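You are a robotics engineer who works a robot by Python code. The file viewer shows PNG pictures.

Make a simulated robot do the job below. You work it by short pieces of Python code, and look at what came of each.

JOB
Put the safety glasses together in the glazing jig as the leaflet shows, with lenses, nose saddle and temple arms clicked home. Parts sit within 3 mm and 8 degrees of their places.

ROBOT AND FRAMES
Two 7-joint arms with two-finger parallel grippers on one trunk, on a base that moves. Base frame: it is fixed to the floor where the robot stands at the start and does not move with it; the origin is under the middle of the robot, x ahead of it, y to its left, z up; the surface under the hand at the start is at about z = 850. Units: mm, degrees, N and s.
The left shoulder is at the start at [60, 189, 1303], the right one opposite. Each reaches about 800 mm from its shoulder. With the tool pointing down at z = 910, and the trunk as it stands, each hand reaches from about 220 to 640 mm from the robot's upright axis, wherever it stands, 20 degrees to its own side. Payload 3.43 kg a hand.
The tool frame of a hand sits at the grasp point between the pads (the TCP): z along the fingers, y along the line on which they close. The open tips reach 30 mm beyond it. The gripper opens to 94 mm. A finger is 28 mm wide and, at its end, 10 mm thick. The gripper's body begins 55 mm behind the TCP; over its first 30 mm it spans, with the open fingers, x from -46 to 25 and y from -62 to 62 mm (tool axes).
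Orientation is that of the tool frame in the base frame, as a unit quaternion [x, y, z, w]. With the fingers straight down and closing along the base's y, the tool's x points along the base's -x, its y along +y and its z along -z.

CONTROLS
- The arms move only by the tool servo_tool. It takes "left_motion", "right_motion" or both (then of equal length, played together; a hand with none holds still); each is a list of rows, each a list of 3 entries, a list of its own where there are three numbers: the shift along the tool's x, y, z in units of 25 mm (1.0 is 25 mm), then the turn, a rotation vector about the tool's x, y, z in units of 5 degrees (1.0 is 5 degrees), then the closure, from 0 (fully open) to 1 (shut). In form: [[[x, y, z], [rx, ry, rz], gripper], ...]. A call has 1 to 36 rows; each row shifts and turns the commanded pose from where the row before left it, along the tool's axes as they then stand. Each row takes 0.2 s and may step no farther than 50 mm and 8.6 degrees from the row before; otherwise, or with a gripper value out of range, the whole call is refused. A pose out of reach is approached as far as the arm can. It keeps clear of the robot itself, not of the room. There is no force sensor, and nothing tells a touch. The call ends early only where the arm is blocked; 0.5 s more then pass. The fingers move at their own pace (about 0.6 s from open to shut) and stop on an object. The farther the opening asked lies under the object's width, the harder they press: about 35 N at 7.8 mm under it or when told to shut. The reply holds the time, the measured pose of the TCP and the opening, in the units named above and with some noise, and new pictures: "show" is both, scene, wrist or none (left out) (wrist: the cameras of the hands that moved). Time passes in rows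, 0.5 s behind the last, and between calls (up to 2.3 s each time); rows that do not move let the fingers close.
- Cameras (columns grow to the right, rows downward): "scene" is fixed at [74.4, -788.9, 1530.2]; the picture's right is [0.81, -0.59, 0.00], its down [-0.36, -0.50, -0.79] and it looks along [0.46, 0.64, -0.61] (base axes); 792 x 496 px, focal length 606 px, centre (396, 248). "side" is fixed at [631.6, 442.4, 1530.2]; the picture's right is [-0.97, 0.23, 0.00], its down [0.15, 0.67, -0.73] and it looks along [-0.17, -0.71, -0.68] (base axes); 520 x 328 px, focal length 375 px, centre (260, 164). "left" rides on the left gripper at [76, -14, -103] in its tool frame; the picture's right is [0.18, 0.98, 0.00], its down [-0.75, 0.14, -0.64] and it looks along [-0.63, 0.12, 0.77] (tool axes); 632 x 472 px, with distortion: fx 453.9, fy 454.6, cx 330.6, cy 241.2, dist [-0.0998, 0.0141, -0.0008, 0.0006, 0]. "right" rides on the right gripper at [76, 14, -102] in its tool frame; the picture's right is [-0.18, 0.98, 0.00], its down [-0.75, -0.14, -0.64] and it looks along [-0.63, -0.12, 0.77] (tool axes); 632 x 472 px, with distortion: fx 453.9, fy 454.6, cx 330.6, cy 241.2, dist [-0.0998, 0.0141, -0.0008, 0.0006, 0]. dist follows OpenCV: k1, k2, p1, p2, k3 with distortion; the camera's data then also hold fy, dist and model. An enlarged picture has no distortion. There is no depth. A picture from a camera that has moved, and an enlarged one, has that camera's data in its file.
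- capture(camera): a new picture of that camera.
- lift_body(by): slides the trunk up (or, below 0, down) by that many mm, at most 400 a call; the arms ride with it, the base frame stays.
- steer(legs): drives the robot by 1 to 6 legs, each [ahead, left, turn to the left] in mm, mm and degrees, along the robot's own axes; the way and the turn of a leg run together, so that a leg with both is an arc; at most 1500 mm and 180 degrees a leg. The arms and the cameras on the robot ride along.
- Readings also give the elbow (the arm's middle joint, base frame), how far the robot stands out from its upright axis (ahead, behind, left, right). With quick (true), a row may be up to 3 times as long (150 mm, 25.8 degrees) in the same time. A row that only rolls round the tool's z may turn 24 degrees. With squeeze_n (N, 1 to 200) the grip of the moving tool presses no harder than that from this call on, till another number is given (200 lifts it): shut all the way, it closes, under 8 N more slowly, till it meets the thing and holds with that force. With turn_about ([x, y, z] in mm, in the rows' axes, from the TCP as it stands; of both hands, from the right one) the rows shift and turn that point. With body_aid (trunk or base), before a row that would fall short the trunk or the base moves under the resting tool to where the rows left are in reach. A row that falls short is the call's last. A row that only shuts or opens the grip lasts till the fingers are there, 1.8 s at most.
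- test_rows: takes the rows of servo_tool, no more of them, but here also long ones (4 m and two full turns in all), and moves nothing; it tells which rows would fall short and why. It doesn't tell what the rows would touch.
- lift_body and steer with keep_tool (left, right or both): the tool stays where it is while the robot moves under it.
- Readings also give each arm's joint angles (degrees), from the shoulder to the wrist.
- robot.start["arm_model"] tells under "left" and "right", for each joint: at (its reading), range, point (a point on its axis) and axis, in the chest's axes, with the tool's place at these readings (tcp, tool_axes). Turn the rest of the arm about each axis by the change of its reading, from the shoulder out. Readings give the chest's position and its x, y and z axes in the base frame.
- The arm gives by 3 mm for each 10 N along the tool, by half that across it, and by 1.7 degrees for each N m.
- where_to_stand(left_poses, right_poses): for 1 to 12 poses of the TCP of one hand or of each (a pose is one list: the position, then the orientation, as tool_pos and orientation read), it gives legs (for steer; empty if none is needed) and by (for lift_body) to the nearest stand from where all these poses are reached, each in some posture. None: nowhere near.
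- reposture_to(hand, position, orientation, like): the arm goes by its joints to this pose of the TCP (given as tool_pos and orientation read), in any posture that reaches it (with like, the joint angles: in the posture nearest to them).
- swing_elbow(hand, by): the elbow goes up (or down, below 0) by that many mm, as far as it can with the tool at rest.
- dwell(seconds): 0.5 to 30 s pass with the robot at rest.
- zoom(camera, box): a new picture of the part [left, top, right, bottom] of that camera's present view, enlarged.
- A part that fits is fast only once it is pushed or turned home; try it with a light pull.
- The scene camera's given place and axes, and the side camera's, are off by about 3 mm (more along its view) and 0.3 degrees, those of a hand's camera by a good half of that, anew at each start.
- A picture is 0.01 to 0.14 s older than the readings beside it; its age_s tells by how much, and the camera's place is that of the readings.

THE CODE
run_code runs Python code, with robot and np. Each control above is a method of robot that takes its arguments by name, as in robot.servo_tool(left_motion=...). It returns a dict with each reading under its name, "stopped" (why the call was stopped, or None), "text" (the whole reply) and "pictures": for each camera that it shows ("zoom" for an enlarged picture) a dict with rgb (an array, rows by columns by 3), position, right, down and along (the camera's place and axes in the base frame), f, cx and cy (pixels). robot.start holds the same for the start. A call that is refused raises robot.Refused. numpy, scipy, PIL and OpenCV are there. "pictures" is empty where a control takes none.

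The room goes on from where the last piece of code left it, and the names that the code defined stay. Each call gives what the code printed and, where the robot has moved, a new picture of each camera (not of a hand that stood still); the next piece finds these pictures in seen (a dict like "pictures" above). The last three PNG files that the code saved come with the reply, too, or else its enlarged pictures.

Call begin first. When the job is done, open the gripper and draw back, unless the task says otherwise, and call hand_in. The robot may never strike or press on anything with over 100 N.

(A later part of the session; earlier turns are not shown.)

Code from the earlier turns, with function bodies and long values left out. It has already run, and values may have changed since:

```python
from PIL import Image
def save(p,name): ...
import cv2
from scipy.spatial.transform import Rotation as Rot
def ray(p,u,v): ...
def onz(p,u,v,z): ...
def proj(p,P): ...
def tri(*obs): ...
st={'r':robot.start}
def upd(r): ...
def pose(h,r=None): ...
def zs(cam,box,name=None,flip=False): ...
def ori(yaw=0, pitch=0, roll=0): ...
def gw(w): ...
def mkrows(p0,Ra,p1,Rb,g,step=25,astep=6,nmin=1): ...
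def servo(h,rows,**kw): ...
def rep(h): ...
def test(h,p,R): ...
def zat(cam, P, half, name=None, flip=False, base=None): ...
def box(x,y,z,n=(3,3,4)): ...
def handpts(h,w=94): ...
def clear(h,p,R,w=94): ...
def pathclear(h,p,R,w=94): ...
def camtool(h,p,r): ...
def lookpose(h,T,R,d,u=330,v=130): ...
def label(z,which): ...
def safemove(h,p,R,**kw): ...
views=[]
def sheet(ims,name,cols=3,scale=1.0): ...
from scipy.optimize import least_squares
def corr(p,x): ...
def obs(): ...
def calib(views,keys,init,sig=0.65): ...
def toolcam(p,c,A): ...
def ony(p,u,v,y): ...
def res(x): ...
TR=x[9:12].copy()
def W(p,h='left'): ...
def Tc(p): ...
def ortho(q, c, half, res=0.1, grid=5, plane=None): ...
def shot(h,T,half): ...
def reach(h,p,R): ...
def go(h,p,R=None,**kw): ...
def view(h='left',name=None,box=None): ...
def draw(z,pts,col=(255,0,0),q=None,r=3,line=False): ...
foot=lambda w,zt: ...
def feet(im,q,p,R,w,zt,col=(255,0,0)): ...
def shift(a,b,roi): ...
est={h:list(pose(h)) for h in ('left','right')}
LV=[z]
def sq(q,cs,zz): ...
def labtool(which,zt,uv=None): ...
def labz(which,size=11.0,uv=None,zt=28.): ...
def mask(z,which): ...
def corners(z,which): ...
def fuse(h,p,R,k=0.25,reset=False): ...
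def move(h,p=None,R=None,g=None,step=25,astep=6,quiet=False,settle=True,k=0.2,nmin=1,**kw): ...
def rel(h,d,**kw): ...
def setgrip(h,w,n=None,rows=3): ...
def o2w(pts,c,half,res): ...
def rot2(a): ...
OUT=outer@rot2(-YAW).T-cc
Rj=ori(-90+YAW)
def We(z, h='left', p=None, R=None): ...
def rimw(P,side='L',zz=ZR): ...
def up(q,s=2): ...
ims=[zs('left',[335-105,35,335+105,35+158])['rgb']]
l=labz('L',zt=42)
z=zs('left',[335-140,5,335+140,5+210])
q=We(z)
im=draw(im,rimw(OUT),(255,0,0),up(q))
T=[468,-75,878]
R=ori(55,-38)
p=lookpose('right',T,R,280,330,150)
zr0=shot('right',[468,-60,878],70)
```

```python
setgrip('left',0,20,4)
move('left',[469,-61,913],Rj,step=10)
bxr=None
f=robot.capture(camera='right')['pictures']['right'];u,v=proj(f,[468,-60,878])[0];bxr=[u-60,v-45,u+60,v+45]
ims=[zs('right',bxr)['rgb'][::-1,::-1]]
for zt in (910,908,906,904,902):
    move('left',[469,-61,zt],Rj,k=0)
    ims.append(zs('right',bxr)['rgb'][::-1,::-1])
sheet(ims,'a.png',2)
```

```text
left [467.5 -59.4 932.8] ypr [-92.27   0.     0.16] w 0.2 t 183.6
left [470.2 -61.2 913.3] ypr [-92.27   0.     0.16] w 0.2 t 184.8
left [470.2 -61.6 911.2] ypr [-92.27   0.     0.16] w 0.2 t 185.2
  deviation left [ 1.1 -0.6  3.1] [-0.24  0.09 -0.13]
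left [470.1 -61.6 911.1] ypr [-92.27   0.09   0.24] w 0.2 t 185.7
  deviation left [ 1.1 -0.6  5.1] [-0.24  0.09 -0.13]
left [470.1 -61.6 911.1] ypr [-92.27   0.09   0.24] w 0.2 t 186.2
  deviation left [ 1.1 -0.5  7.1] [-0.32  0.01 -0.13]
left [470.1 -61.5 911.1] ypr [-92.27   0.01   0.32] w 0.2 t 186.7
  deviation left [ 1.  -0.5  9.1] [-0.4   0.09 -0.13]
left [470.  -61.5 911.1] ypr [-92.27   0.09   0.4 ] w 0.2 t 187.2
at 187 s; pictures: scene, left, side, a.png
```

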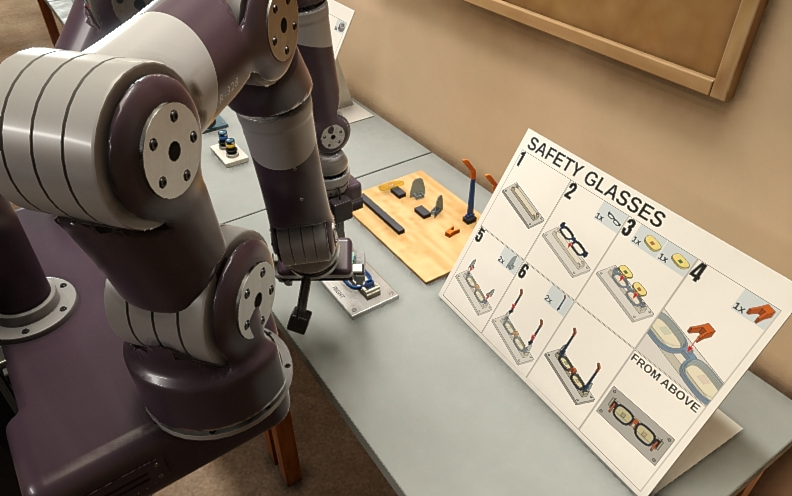

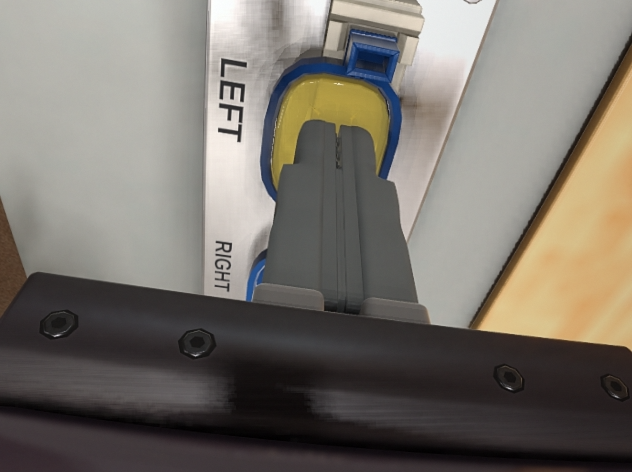

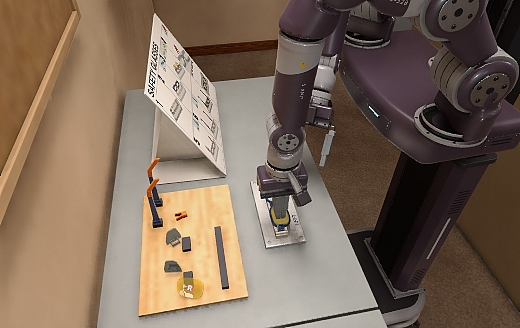

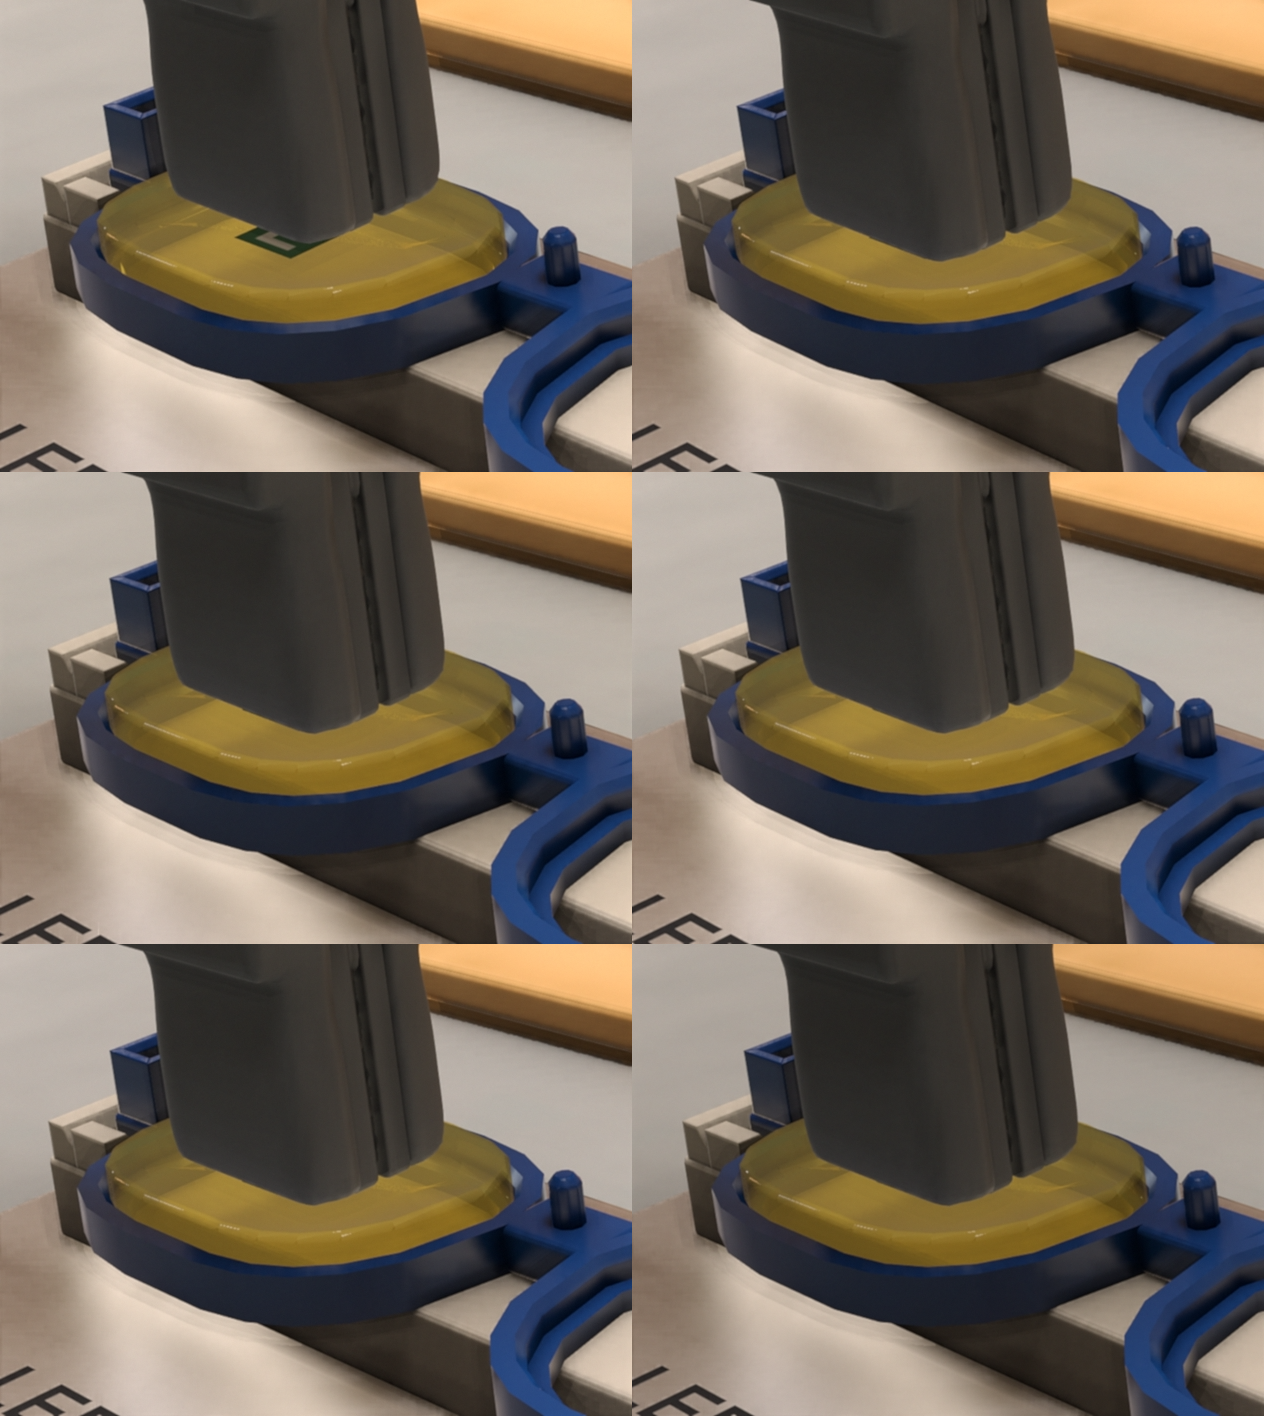

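```python
move('left',[469,-61,916],Rj,k=0,step=7)
setgrip('left',43,None,4)
l=labz('L',zt=38);print(l)
p,R=est['left'];pn=p+R.apply([0,l[1],0])
move('left',[pn[0],pn[1],908.2],Rj,k=0,step=4)
ims=[zs('right',bxr)['rgb'][::-1,::-1]]
setgrip('left',0,8,7)
ims.append(zs('right',bxr)['rgb'][::-1,::-1])
rel('left',[0,0,2.0])
ims.append(zs('right',bxr)['rgb'][::-1,::-1])
sheet(ims,'a.png',2)
```

```text
left [468.8 -61.  914.4] ypr [-92.27  -0.08   0.24] w 0.2 t 188.3
left [468.9 -60.8 914.6] ypr [-92.27   0.     0.16] w 42.9 t 189.4
[ 0.666 -1.444 35.982 -0.939]
left [468.6 -60.7 906.7] ypr [-92.27   0.     0.16] w 43.1 t 190.2
left [468.2 -61.8 908.6] ypr [-92.27  -0.08   0.24] w 39.4 t 196.5
left [469.  -61.3 909.1] ypr [-92.27  -0.08   0.24] w 39.4 t 197.2
at 197 s; pictures: scene, left, side, a.png
```

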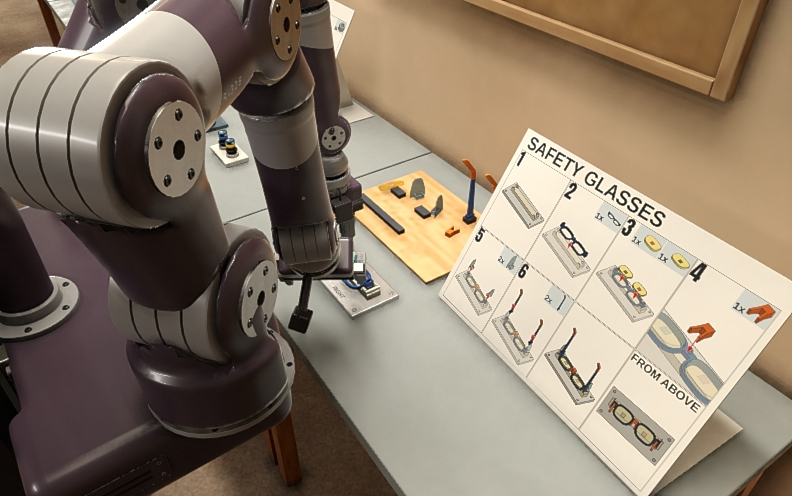

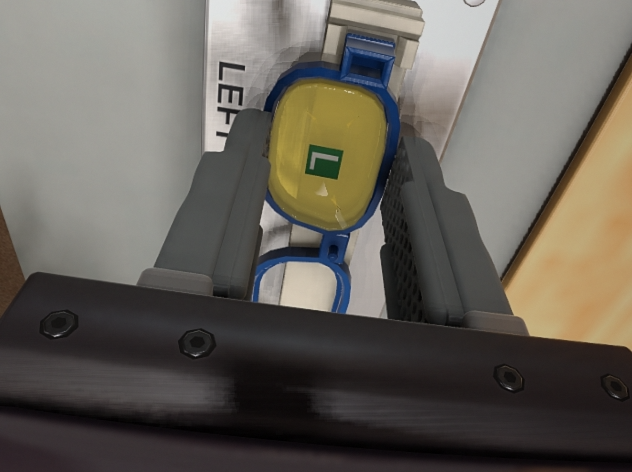

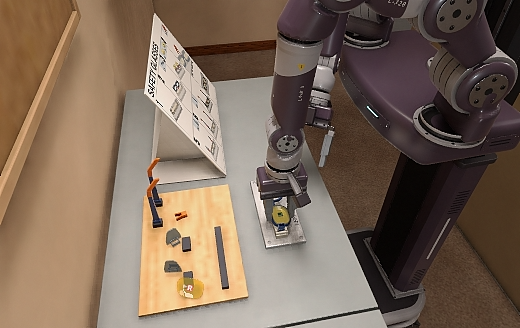

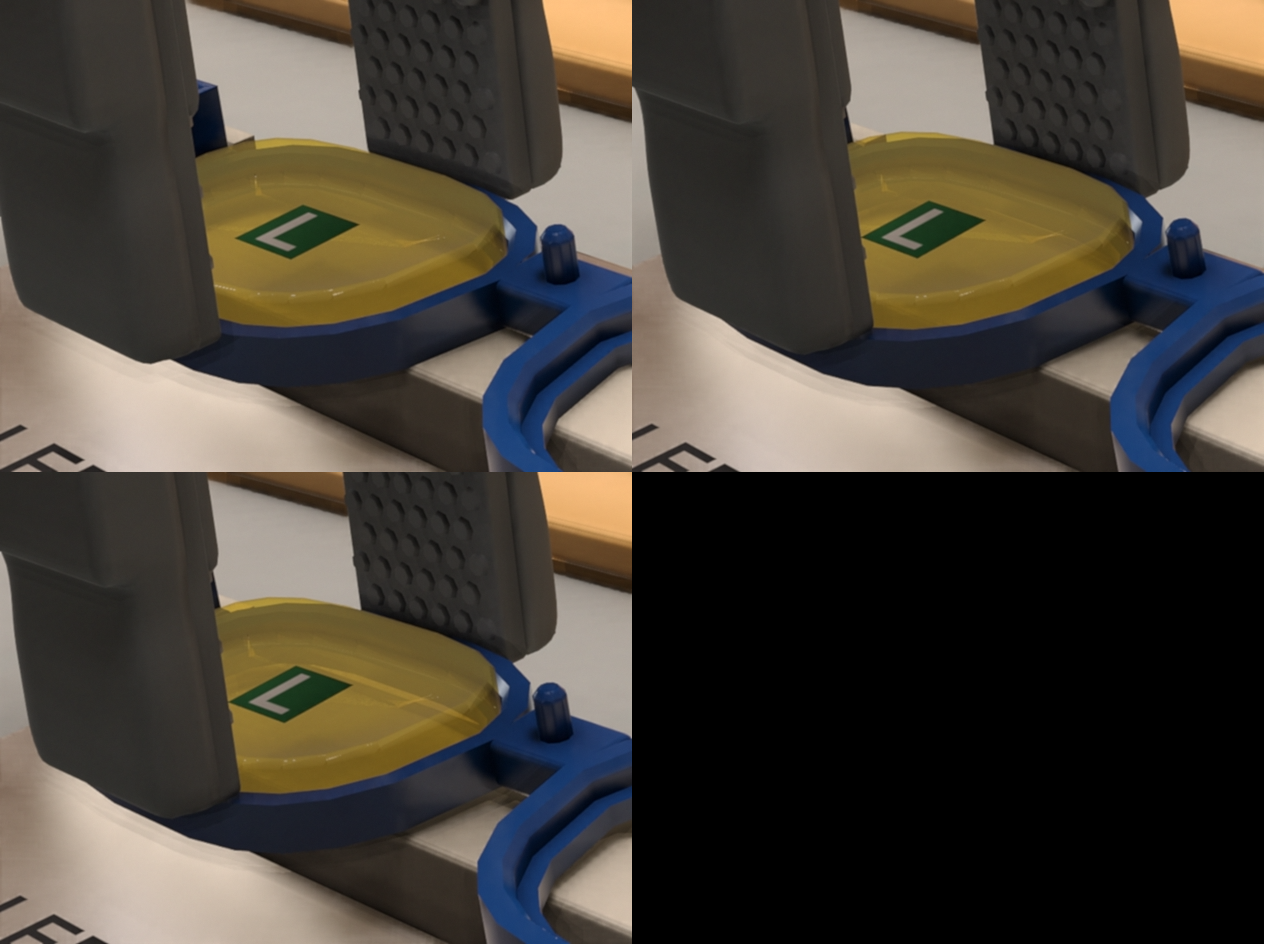

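```python
rel('left',[0,0,-0.8])
setgrip('left',43,None,4)
ims=[zs('right',bxr)['rgb'][::-1,::-1]]
print(est['left'][0],labz('L',zt=30))
rel('left',[0,0,3])
ims.append(zs('right',bxr)['rgb'][::-1,::-1])
print(est['left'][0],labz('L',zt=30))
sheet(ims,'a.png',2)
```

```text
left [468.9 -61.  909.3] ypr [-92.27  -0.08   0.24] w 39.4 t 199.9
left [468.8 -61.2 908.2] ypr [-92.59   0.     0.16] w 42.1 t 200.9
[467.558 -60.94  909.4  ] [ 1.327 -0.755 29.289 -1.305]
left [467.6 -61.8 912. ] ypr [-92.59  -0.08   0.24] w 42.1 t 201.5
[467.558 -60.94  912.4  ] [ 1.323 -0.78  32.768 -1.341]
at 201 s; pictures: scene, left, side, a.png
```

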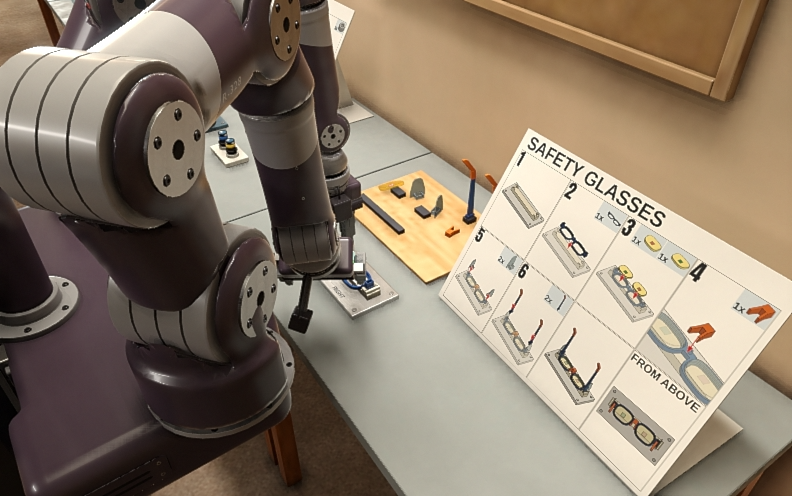

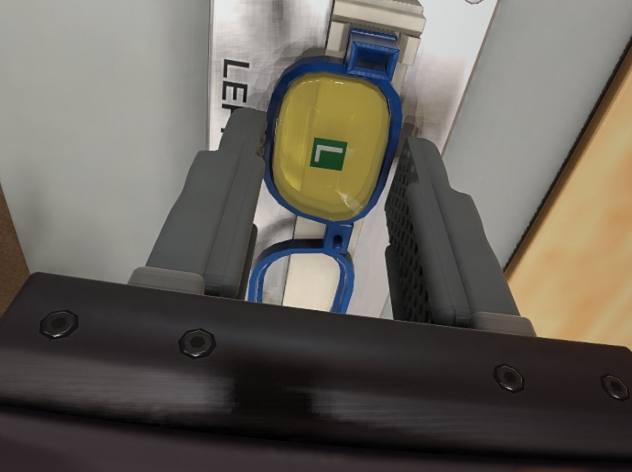

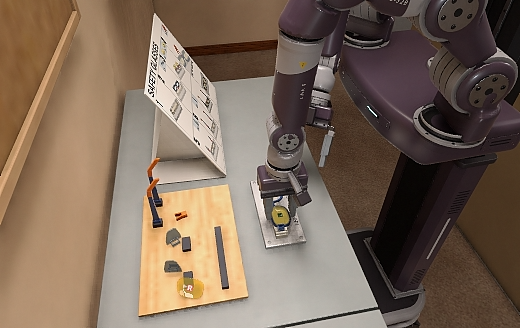

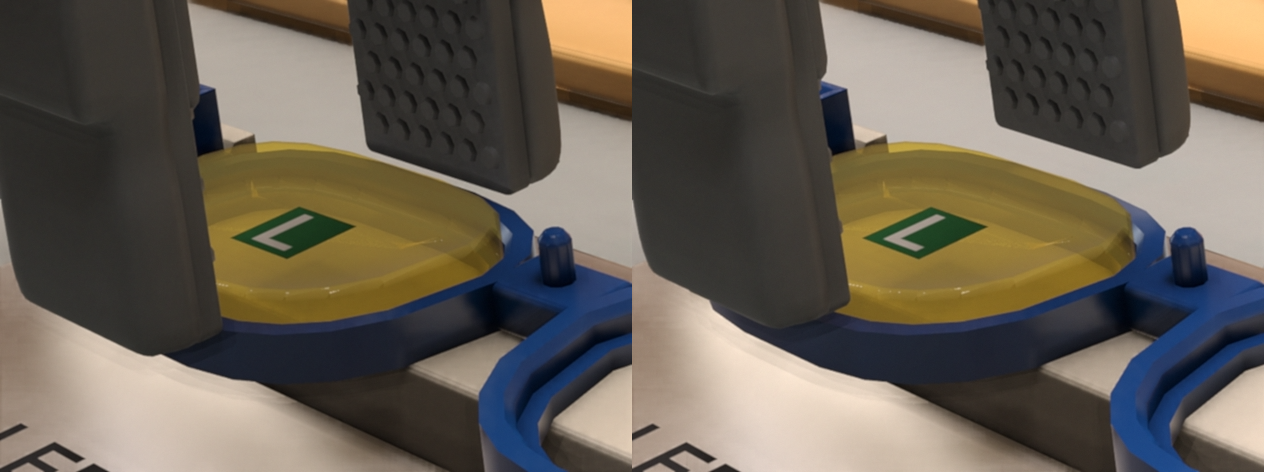

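```python
def labpose(which,uv=None,n=3,zt=30.):
    if uv is None:
        z=zs('left',[330-105,140-79,330+105,140+79]);l=corners(z,which).mean(0);uv=(225+l[0]/632*210,61+l[1]/472*158)
    out=[]
    for i in range(n):
        z=zs('left',[uv[0]-53,uv[1]-40,uv[0]+53,uv[1]+40]);cs=corners(z,which);q=Tc(z)
        P=np.array([onz(q,*c,zt) for c in cs]);c0=P.mean(0);M=np.c_[np.sign(P[:,:2]-c0[:2])*5.5,np.zeros(4)]
        s=least_squares(lambda x:(proj(q,Rot.from_rotvec(np.radians(x[3:])).apply(M)+x[:3])-cs).ravel(),np.r_[c0,0,0,0])
        out.append(np.r_[s.x,np.abs(s.fun).max()])
    print(np.array(out));return np.mean(out,0)
labpose('L')
zs('left',[335-140,20,335+140,20+210],'a.png');
```

```text
[[ 1.337 -0.781 32.743  0.199  0.006 -1.288  0.028]
 [ 1.338 -0.782 32.74   0.204  0.005 -1.283  0.036]
 [ 1.336 -0.781 32.744  0.195  0.001 -1.286  0.031]]
at 201 s; pictures: a.png
```

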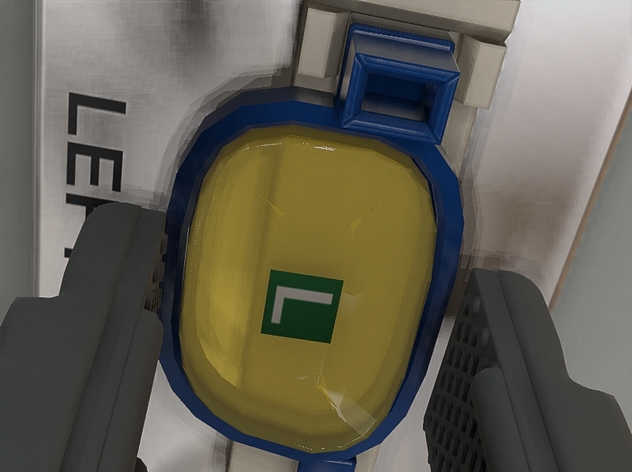

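```python
rel('left',[0,0,35],step=12)
za=shot('right',[467,-60,876],55);zb=shot('right',[464,-132,876],68)
qa=W(za,'right');qb=W(zb,'right');print(qa['position'])
ia=ortho(qa,[467,-58,876],(32,40),0.1);ib=ortho(qb,[464,-130,876],(32,40),0.1)
sheet([ia,ib],'a.png',2)
sheet([cv2.resize(z['rgb'][::-1,::-1],None,fx=1.25,fy=1.25,interpolation=cv2.INTER_CUBIC) for z in (za,zb)],'b.png',2)
```

```text
left [467.6 -58.5 947. ] ypr [-92.43   0.     0.16] w 42.1 t 202.7
[ 303.2 -270.8  992.2]
at 203 s; pictures: scene, left, side, a.png, b.png
```

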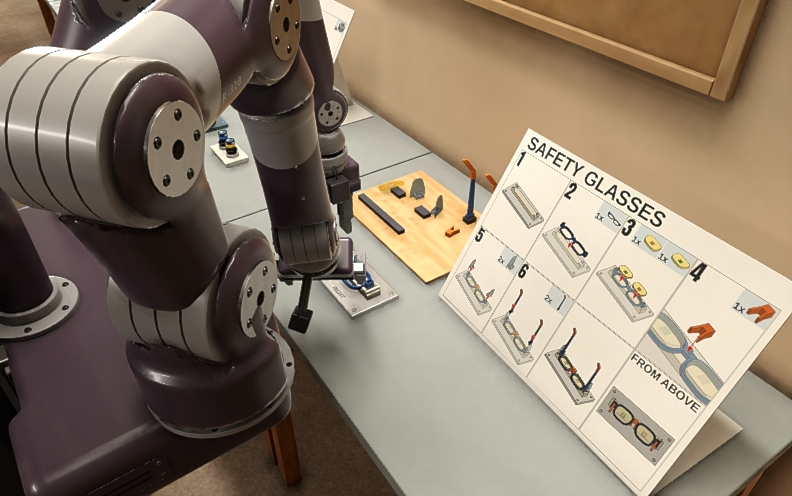

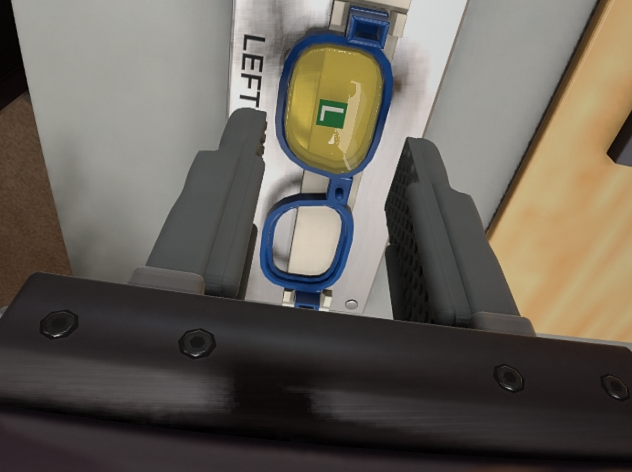

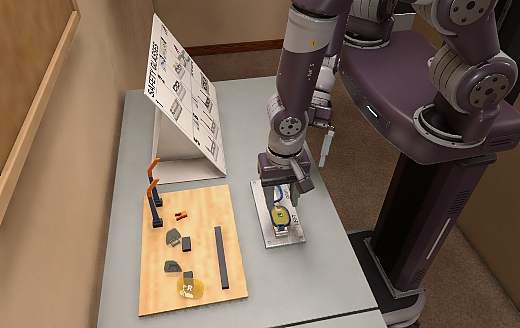

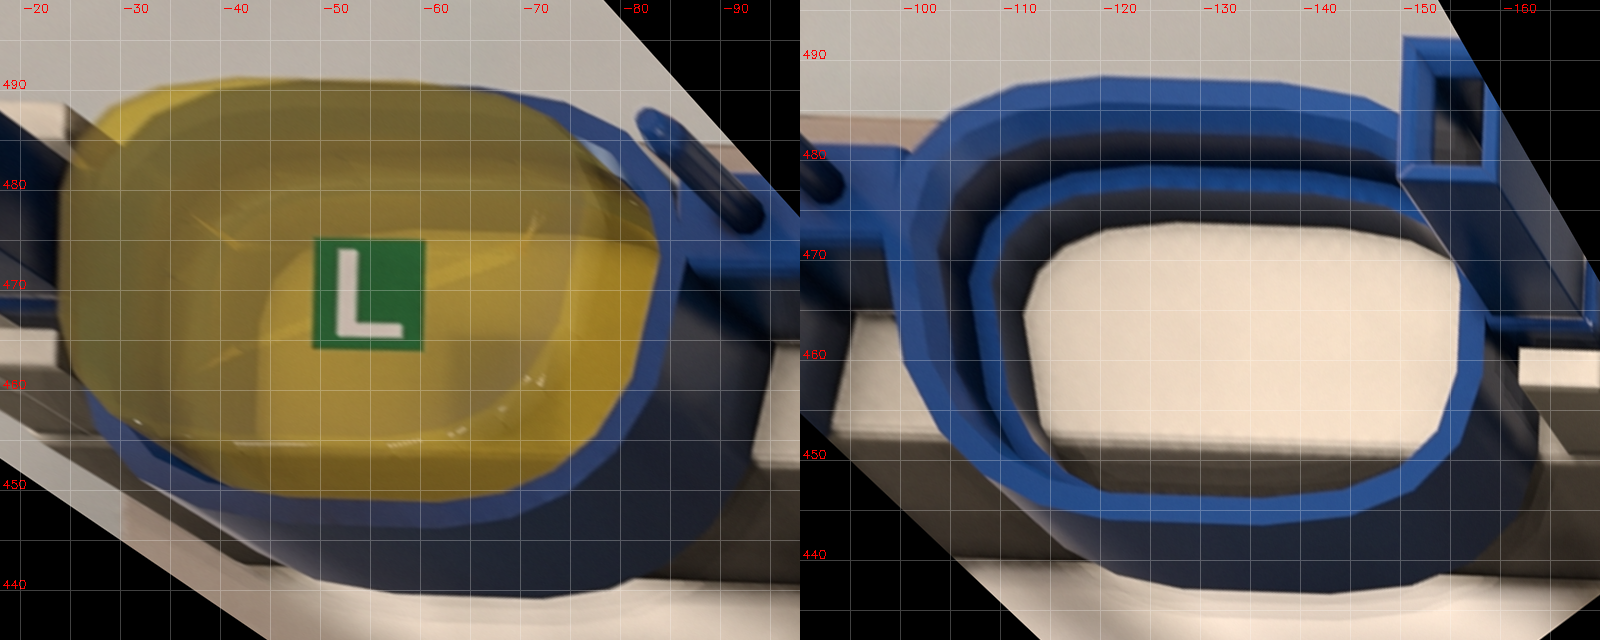

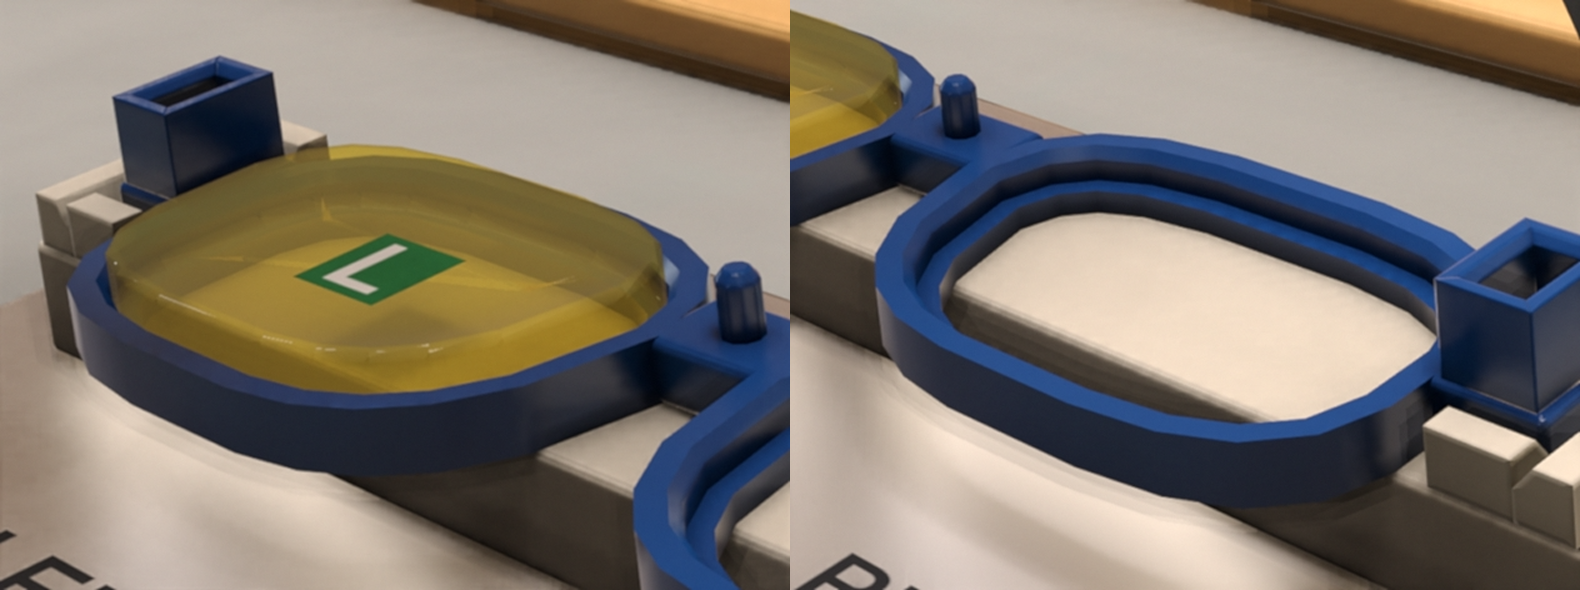

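```python
q0=W(LV[0]);print(q0['position'])
Image.fromarray(ortho(q0,[626,-162,858.5],(42,32),0.08)).save('a.png')
print(onz(q0,332,317,864),onz(q0,332,283,858.5))
```

```text
[437.407 -91.509 958.978]
[ 653.661 -154.406  864.   ] [ 650.984 -154.621  858.5  ]
at 203 s; pictures: a.png
```

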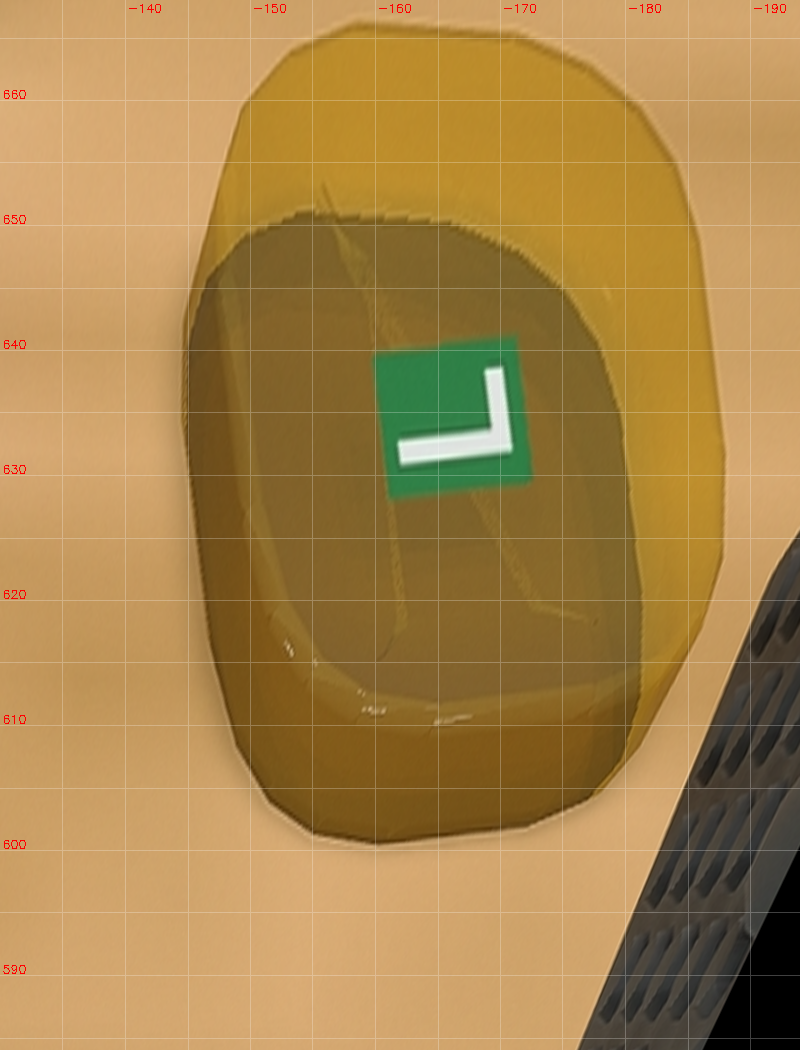

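```python
move('left',[467.2,-60.9,916],Rj,step=12,k=0)
move('left',[467.2,-60.9,910.0],Rj,step=4,k=0);l=labz('L',zt=30);print(l)
rel('left',list(Rj.apply([0,l[1],l[2]-29.8])));print(labz('L',zt=30))
ims=[zs('right',bxr)['rgb'][::-1,::-1]]
setgrip('left',0,10,5);print(labz('L',zt=30))
ims.append(zs('right',bxr)['rgb'][::-1,::-1])
rel('left',[0,0,2.5]);print(labz('L',zt=30))
ims.append(zs('right',bxr)['rgb'][::-1,::-1])
sheet(ims,'a.png',2)
```

```text
left [466.9 -60.9 914.9] ypr [-92.59   0.     0.16] w 42.1 t 203.7
left [467.1 -61.7 907.9] ypr [-92.59   0.     0.16] w 42.1 t 204.7
[ 1.126 -0.296 29.611 -1.304]
left [466.8 -61.7 908. ] ypr [-92.59   0.     0.16] w 42.1 t 205.2
[ 1.381 -0.144 29.679 -1.306]
left [467.4 -59.8 909.9] ypr [-92.43   0.     0.16] w 35.4 t 207.0
[ 0.922 -0.128 30.026 -1.016]
left [468.3 -60.2 911.2] ypr [-92.43   0.     0.16] w 35.5 t 207.5
[ 0.695 -0.079 30.453 -0.919]
at 208 s; pictures: scene, left, side, a.png
```

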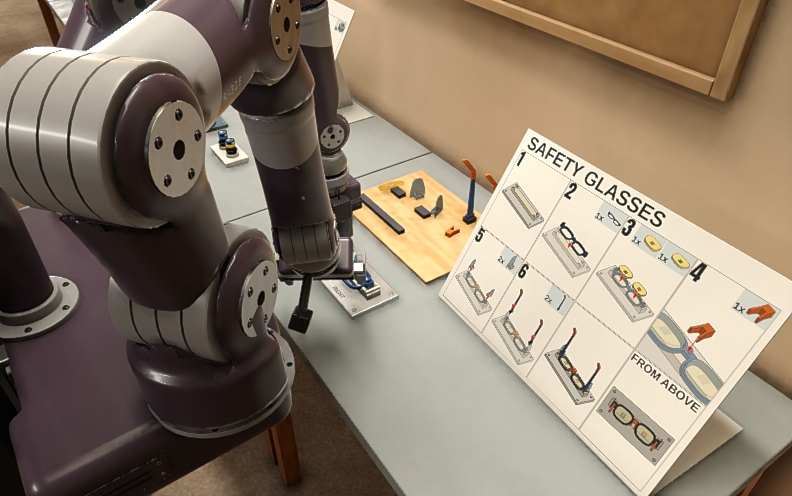

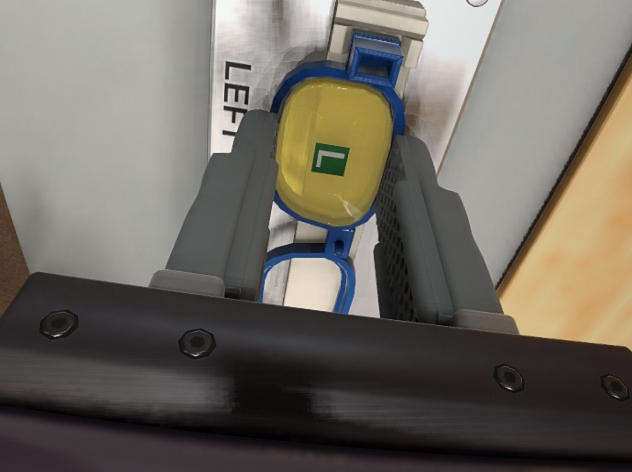

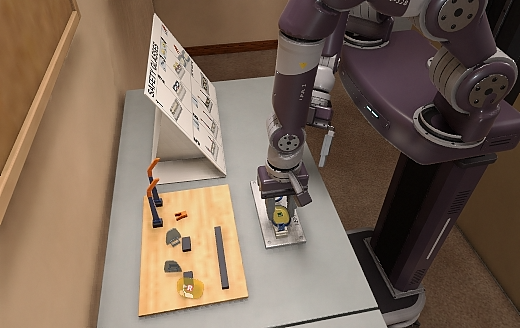

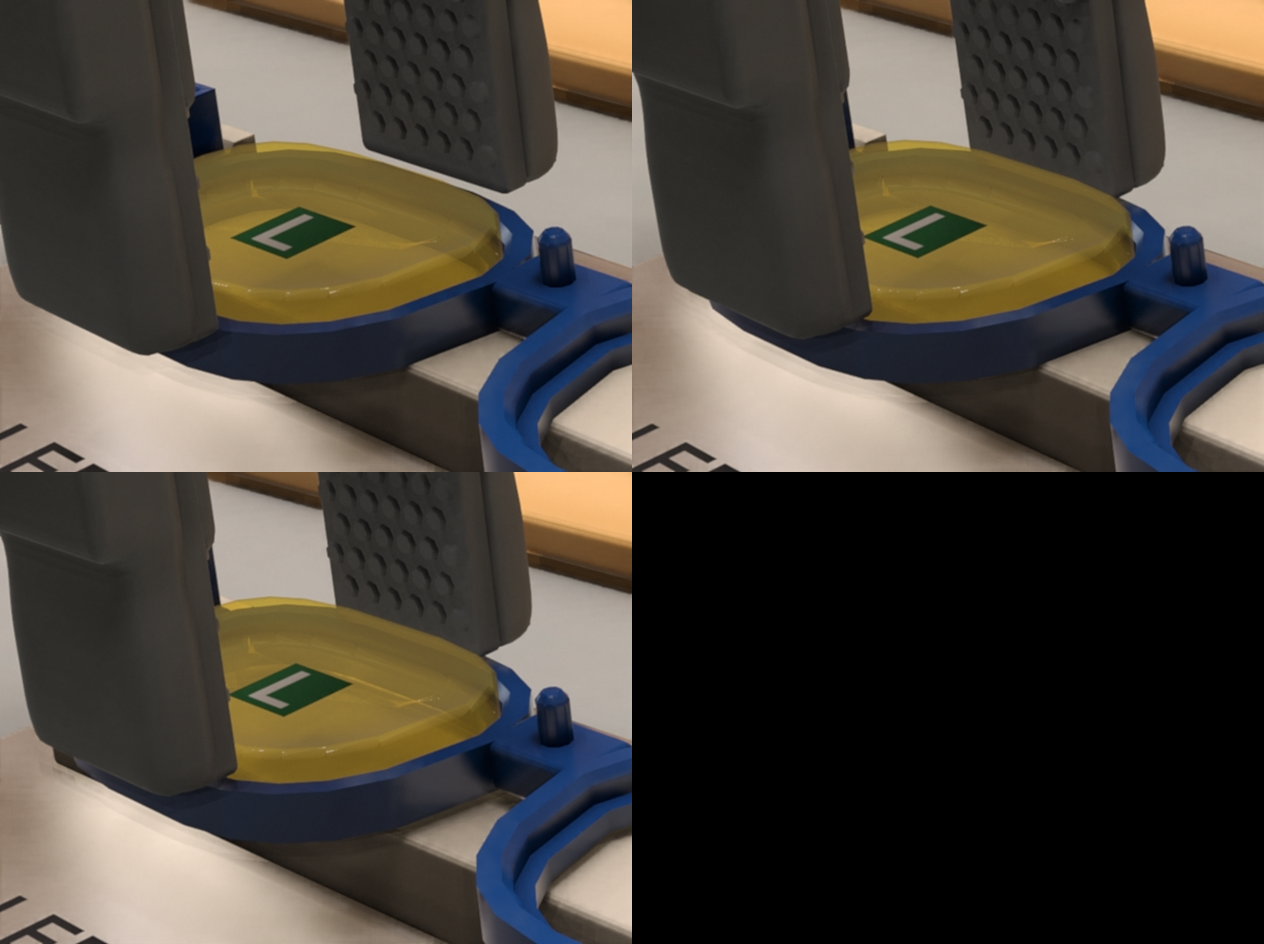

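```python
rel('left',[0,0,-2.2])
setgrip('left',43,None,4)
ims=[zs('right',bxr)['rgb'][::-1,::-1]]
rel('left',[0,0,45],step=12)
ims.append(zs('right',bxr)['rgb'][::-1,::-1])
sheet(ims,'a.png',2)
go('left',[560,20,965],ori(-80),g=0.0)
print(reach('left',[679,66,905],ori(-100,-20)),reach('left',[679,66,905],ori(-100,20)),reach('left',[679,66,895],ori(-100,0)),reach('left',[735,-170,930],ori(0,0)))
```

```text
left [467.3 -60.6 909.7] ypr [-92.43  -0.08   0.24] w 35.5 t 208.0
left [466.9 -60.6 909.8] ypr [-92.43  -0.08   0.08] w 43.1 t 209.2
left [466.8 -62.1 954.6] ypr [-92.43  -0.08   0.24] w 43.1 t 210.4
left [559.8  19.3 962.3] ypr [-80.18   0.09  -0.07] w 93.9 t 212.3
(False, 'left hand would fall short: row 4 (row 4: joint 6 at its end (1 is at the shoulder); short by 19.0 mm and 4.0 degrees; another posture of the arm reaches the last pose; with body_aid the robot looks for a place from which the rows are in reach)') (True, 'every row is in reach') (True, 'every row is in reach') (False, 'left hand would fall short: row 10, 11 (row 10: joint 6 at its end (1 is at the shoulder); short by 22.0 mm and 6.0 degrees; no clear posture reaches the last pose from here; it does with the base 100.0 mm ahead and 0.0 to the left; it does with the tool turned by [0.0, -15.0, 0.0] degrees about the base axes; with body_aid the robot looks for a place from which the rows are in reach)')
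at 212 s; pictures: scene, left, side, a.png
```

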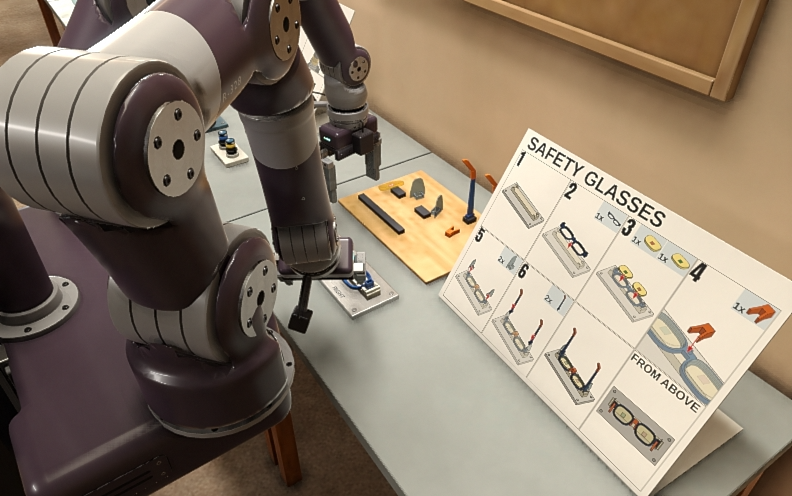

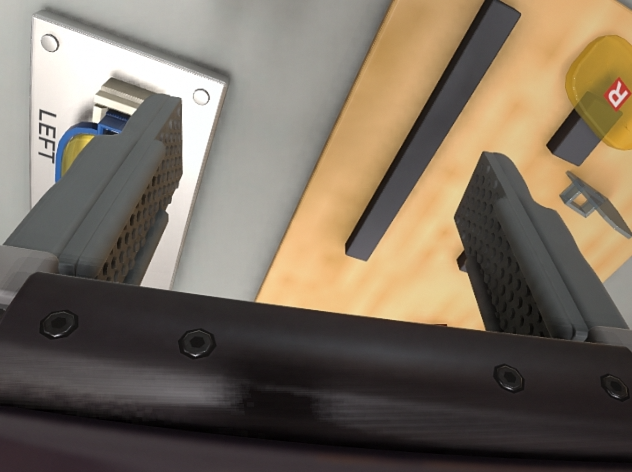

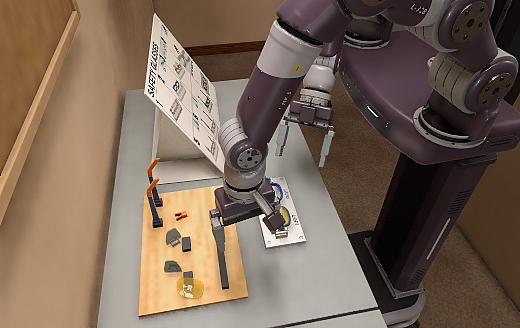

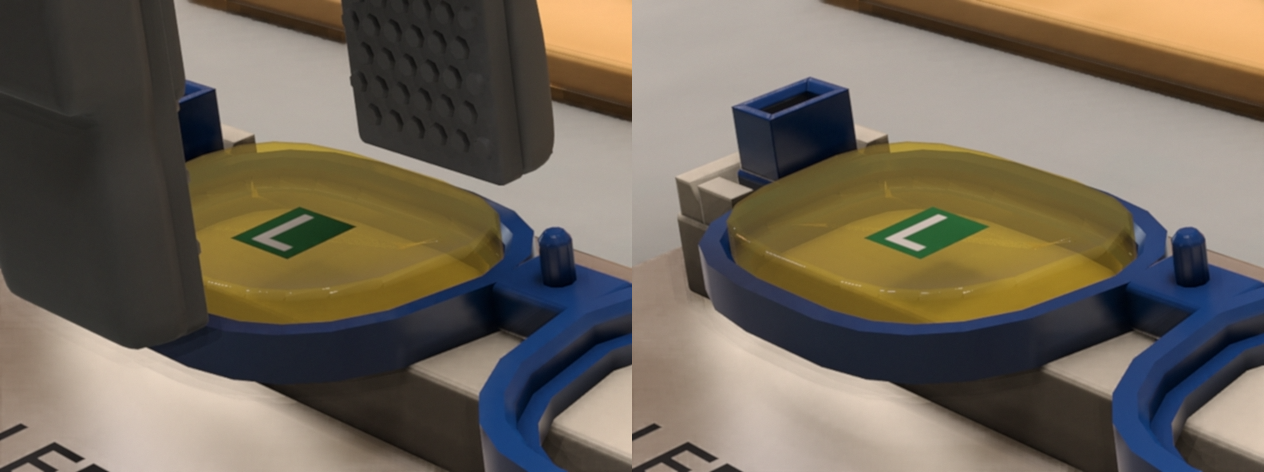

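```python
def labworld(z,which,q,z0):
    cs=corners(z,which);P=np.array([onz(q,*c,z0) for c in cs]);c0=P.mean(0)
    ang=np.arctan2(P[:,1]-c0[1],P[:,0]-c0[0]);k=np.argsort(ang);cs=cs[k];a0=np.degrees(ang[k][0])+135
    M=np.array([[-5.5,-5.5,0],[5.5,-5.5,0],[5.5,5.5,0],[-5.5,5.5,0]])
    best=None
    for t in ([0,0],[-20,0],[20,0],[0,20],[0,-20]):
        s=least_squares(lambda x:(proj(q,Rot.from_rotvec(np.radians(x[3:])).apply(M)+x[:3])-cs).ravel(),np.r_[c0,t,a0])
        Rr=Rot.from_rotvec(np.radians(s.x[3:]))
        if best is None or s.cost<best[0]-1e-6: best=(s.cost,s.x[:3],Rr)
    return best
for v in views[4:]:
    c,P,Rr=labworld(v['z'],'R',W(v['z']),870);print(round(c,3),P,'n',Rr.apply([0,0,1]),'ex',Rr.apply([1,0,0]))
go('left',[660,75,950],ori(-95,0))
z=shot('left',TR,53);c,PR,RR=labworld(z,'R',W(z),870);print(round(c,3),PR,'n',RR.apply([0,0,1]),'ex',RR.apply([1,0,0]))
z=shot('left',TR,130);Image.fromarray(ortho(W(z),[680,55,868],45,0.1)).save('a.png')
```

```text
0.006 [679.183  68.376 871.185] n [0.027 0.422 0.906] ex [ 0.932 -0.338  0.13 ]
0.001 [678.392  65.33  871.483] n [0.013 0.402 0.915] ex [ 0.932 -0.336  0.135]
0.0 [677.903  65.762 871.095] n [0.012 0.401 0.916] ex [ 0.932 -0.336  0.135]
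0.014 [678.925  66.549 871.557] n [0.011 0.399 0.917] ex [ 0.932 -0.336  0.135]
0.001 [678.324  65.405 871.285] n [0.015 0.398 0.917] ex [ 0.932 -0.338  0.131]
0.001 [679.604  65.29  869.662] n [0.017 0.4   0.917] ex [ 0.932 -0.337  0.129]
left [658.7  73.9 949.8] ypr [-95.27  -0.32   0.18] w 93.9 t 214.0
0.006 [678.449  66.789 870.93 ] n [-0.     0.401  0.916] ex [ 0.932 -0.333  0.146]
at 214 s; pictures: scene, left, side, a.png
```

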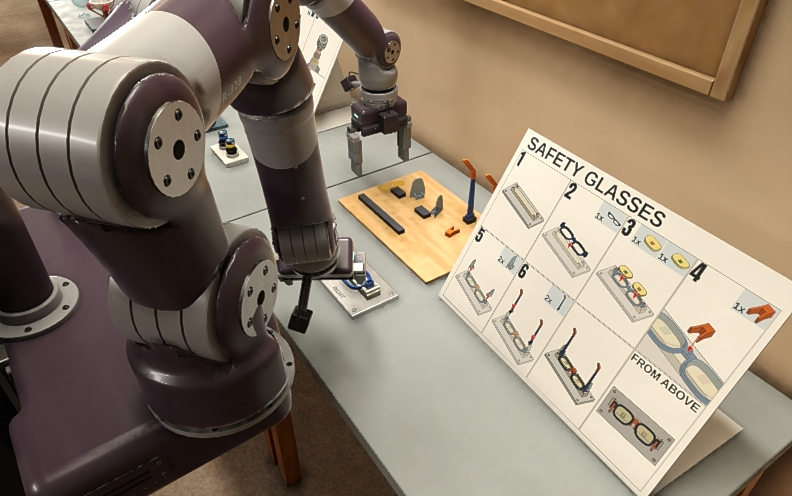

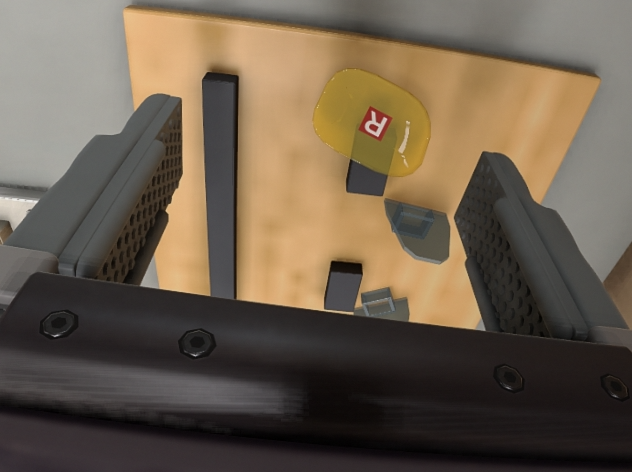

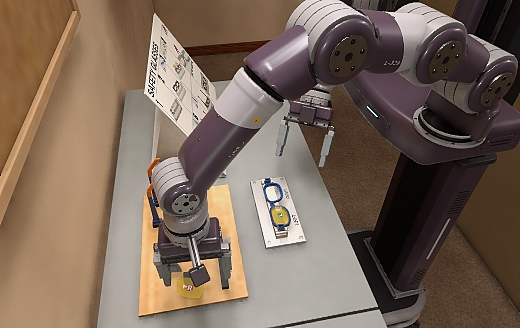

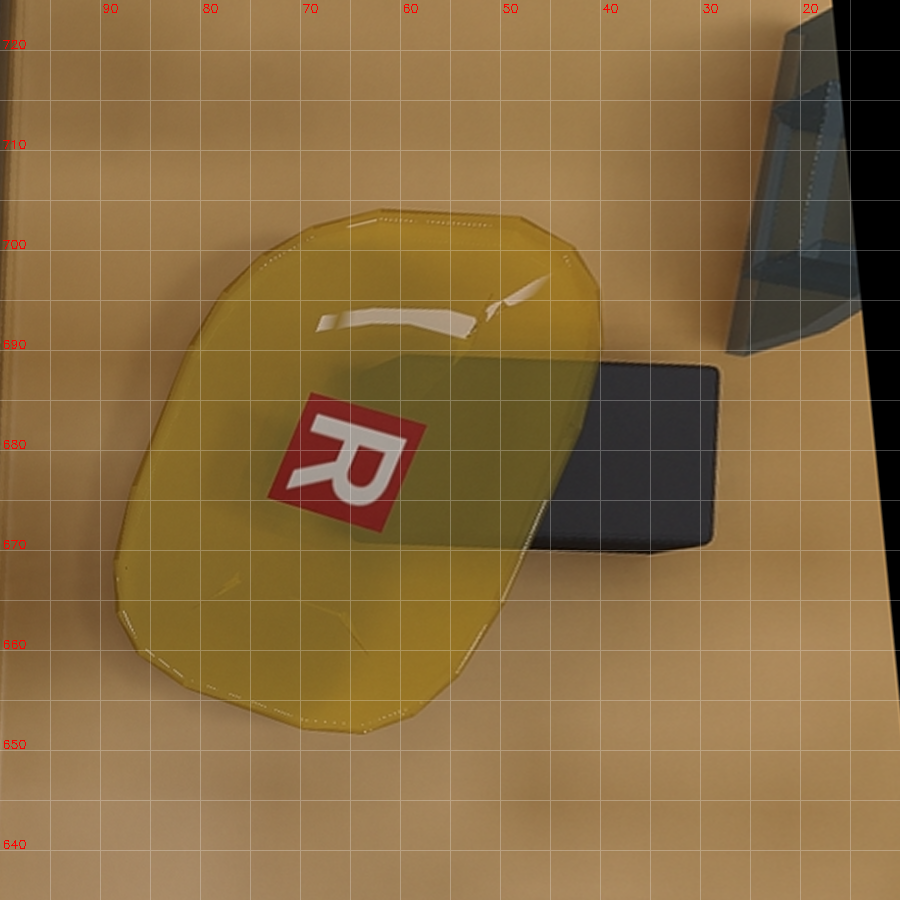

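```python
go('right',[370,-300,1000],ori(55,-20))
go('left',[600,60,975],ori(-95,0))
r=upd(robot.steer(legs=[[55,0,0]]));upd(robot.dwell(seconds=1.5));print(st['r']['text'])
est={h:list(pose(h)) for h in ('left','right')}
n=np.array([0.013,0.401,0.916]);n/=np.linalg.norm(n);ex=np.array([0.932,-0.336,0.135]);ex-=n*(ex@n);ex/=np.linalg.norm(ex);u_=np.cross(ex,n)
RB=Rot.from_matrix(np.array([-u_,ex,-n]).T);PR=np.array([678.7,66.0,871.1])
pB=PR+5*u_+28.5*n
print(pB,reach('left',pB+25*n,RB),reach('left',pB,RB),clear('left',pB,RB,60))
P=RB.apply(box((-14,14),(30,40),(30,30),(2,2,1)))+pB;print(P);P=RB.apply(box((-14,14),(-30,-40),(30,30),(2,2,1)))+pB;print(P)
```

```text
right [ 369.2 -299.1 1001.4] ypr [ 54.96 -20.26  -0.01] w 94.0 t 215.6
left [599.6  59.7 975.2] ypr [-95.11  -0.23   0.25] w 93.9 t 216.7
time: 219.7
left_tool_pos: [655.1, 59.5, 976.3]
left_orientation: [0.738, 0.675, 0.001, 0.0]
left_width: 93.9
left_joint angles: [10.6, 45.2, 10.7, 88.6, 0.0, 35.4, -105.9]
left_elbow: [470.0, 24.2, 1383.9]
right_tool_pos: [424.3, -298.5, 1000.8]
right_orientation: [-0.454, 0.874, 0.078, 0.156]
right_width: 94.0
right_joint angles: [-14.8, -11.7, 55.2, 128.5, 121.3, 14.8, -160.2]
right_elbow: [313.6, -377.8, 1456.3]
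trunk travel left (down, up): [-782.0, 208.0]
robot x, y, heading: [155.5, -213.0, 0.3]
stands out: [566.0, 258.0, 377.0, 268.0]
chest position: [153.4, -213.2, 1209.2]
chest axes: [[1.0, 0.0042, -0.0014], [-0.0042, 1.0, -0.0004], [0.0014, 0.0004, 1.0]]
[677.261  73.168 899.096] (True, 'every row is in reach') (True, 'every row is in reach') {'temple': 138.1, 'leaf': 268.1, 'zmin': 860.3}
[[699.767  39.116 880.933]
 [709.901  62.973 870.345]
 [709.088  35.751 882.273]
 [719.222  59.609 871.685]]
[[643.84   59.303 872.889]
 [653.975  83.161 862.301]
 [634.519  62.668 871.548]
 [644.654  86.525 860.96 ]]
at 220 s; pictures: scene, right, left, side
```

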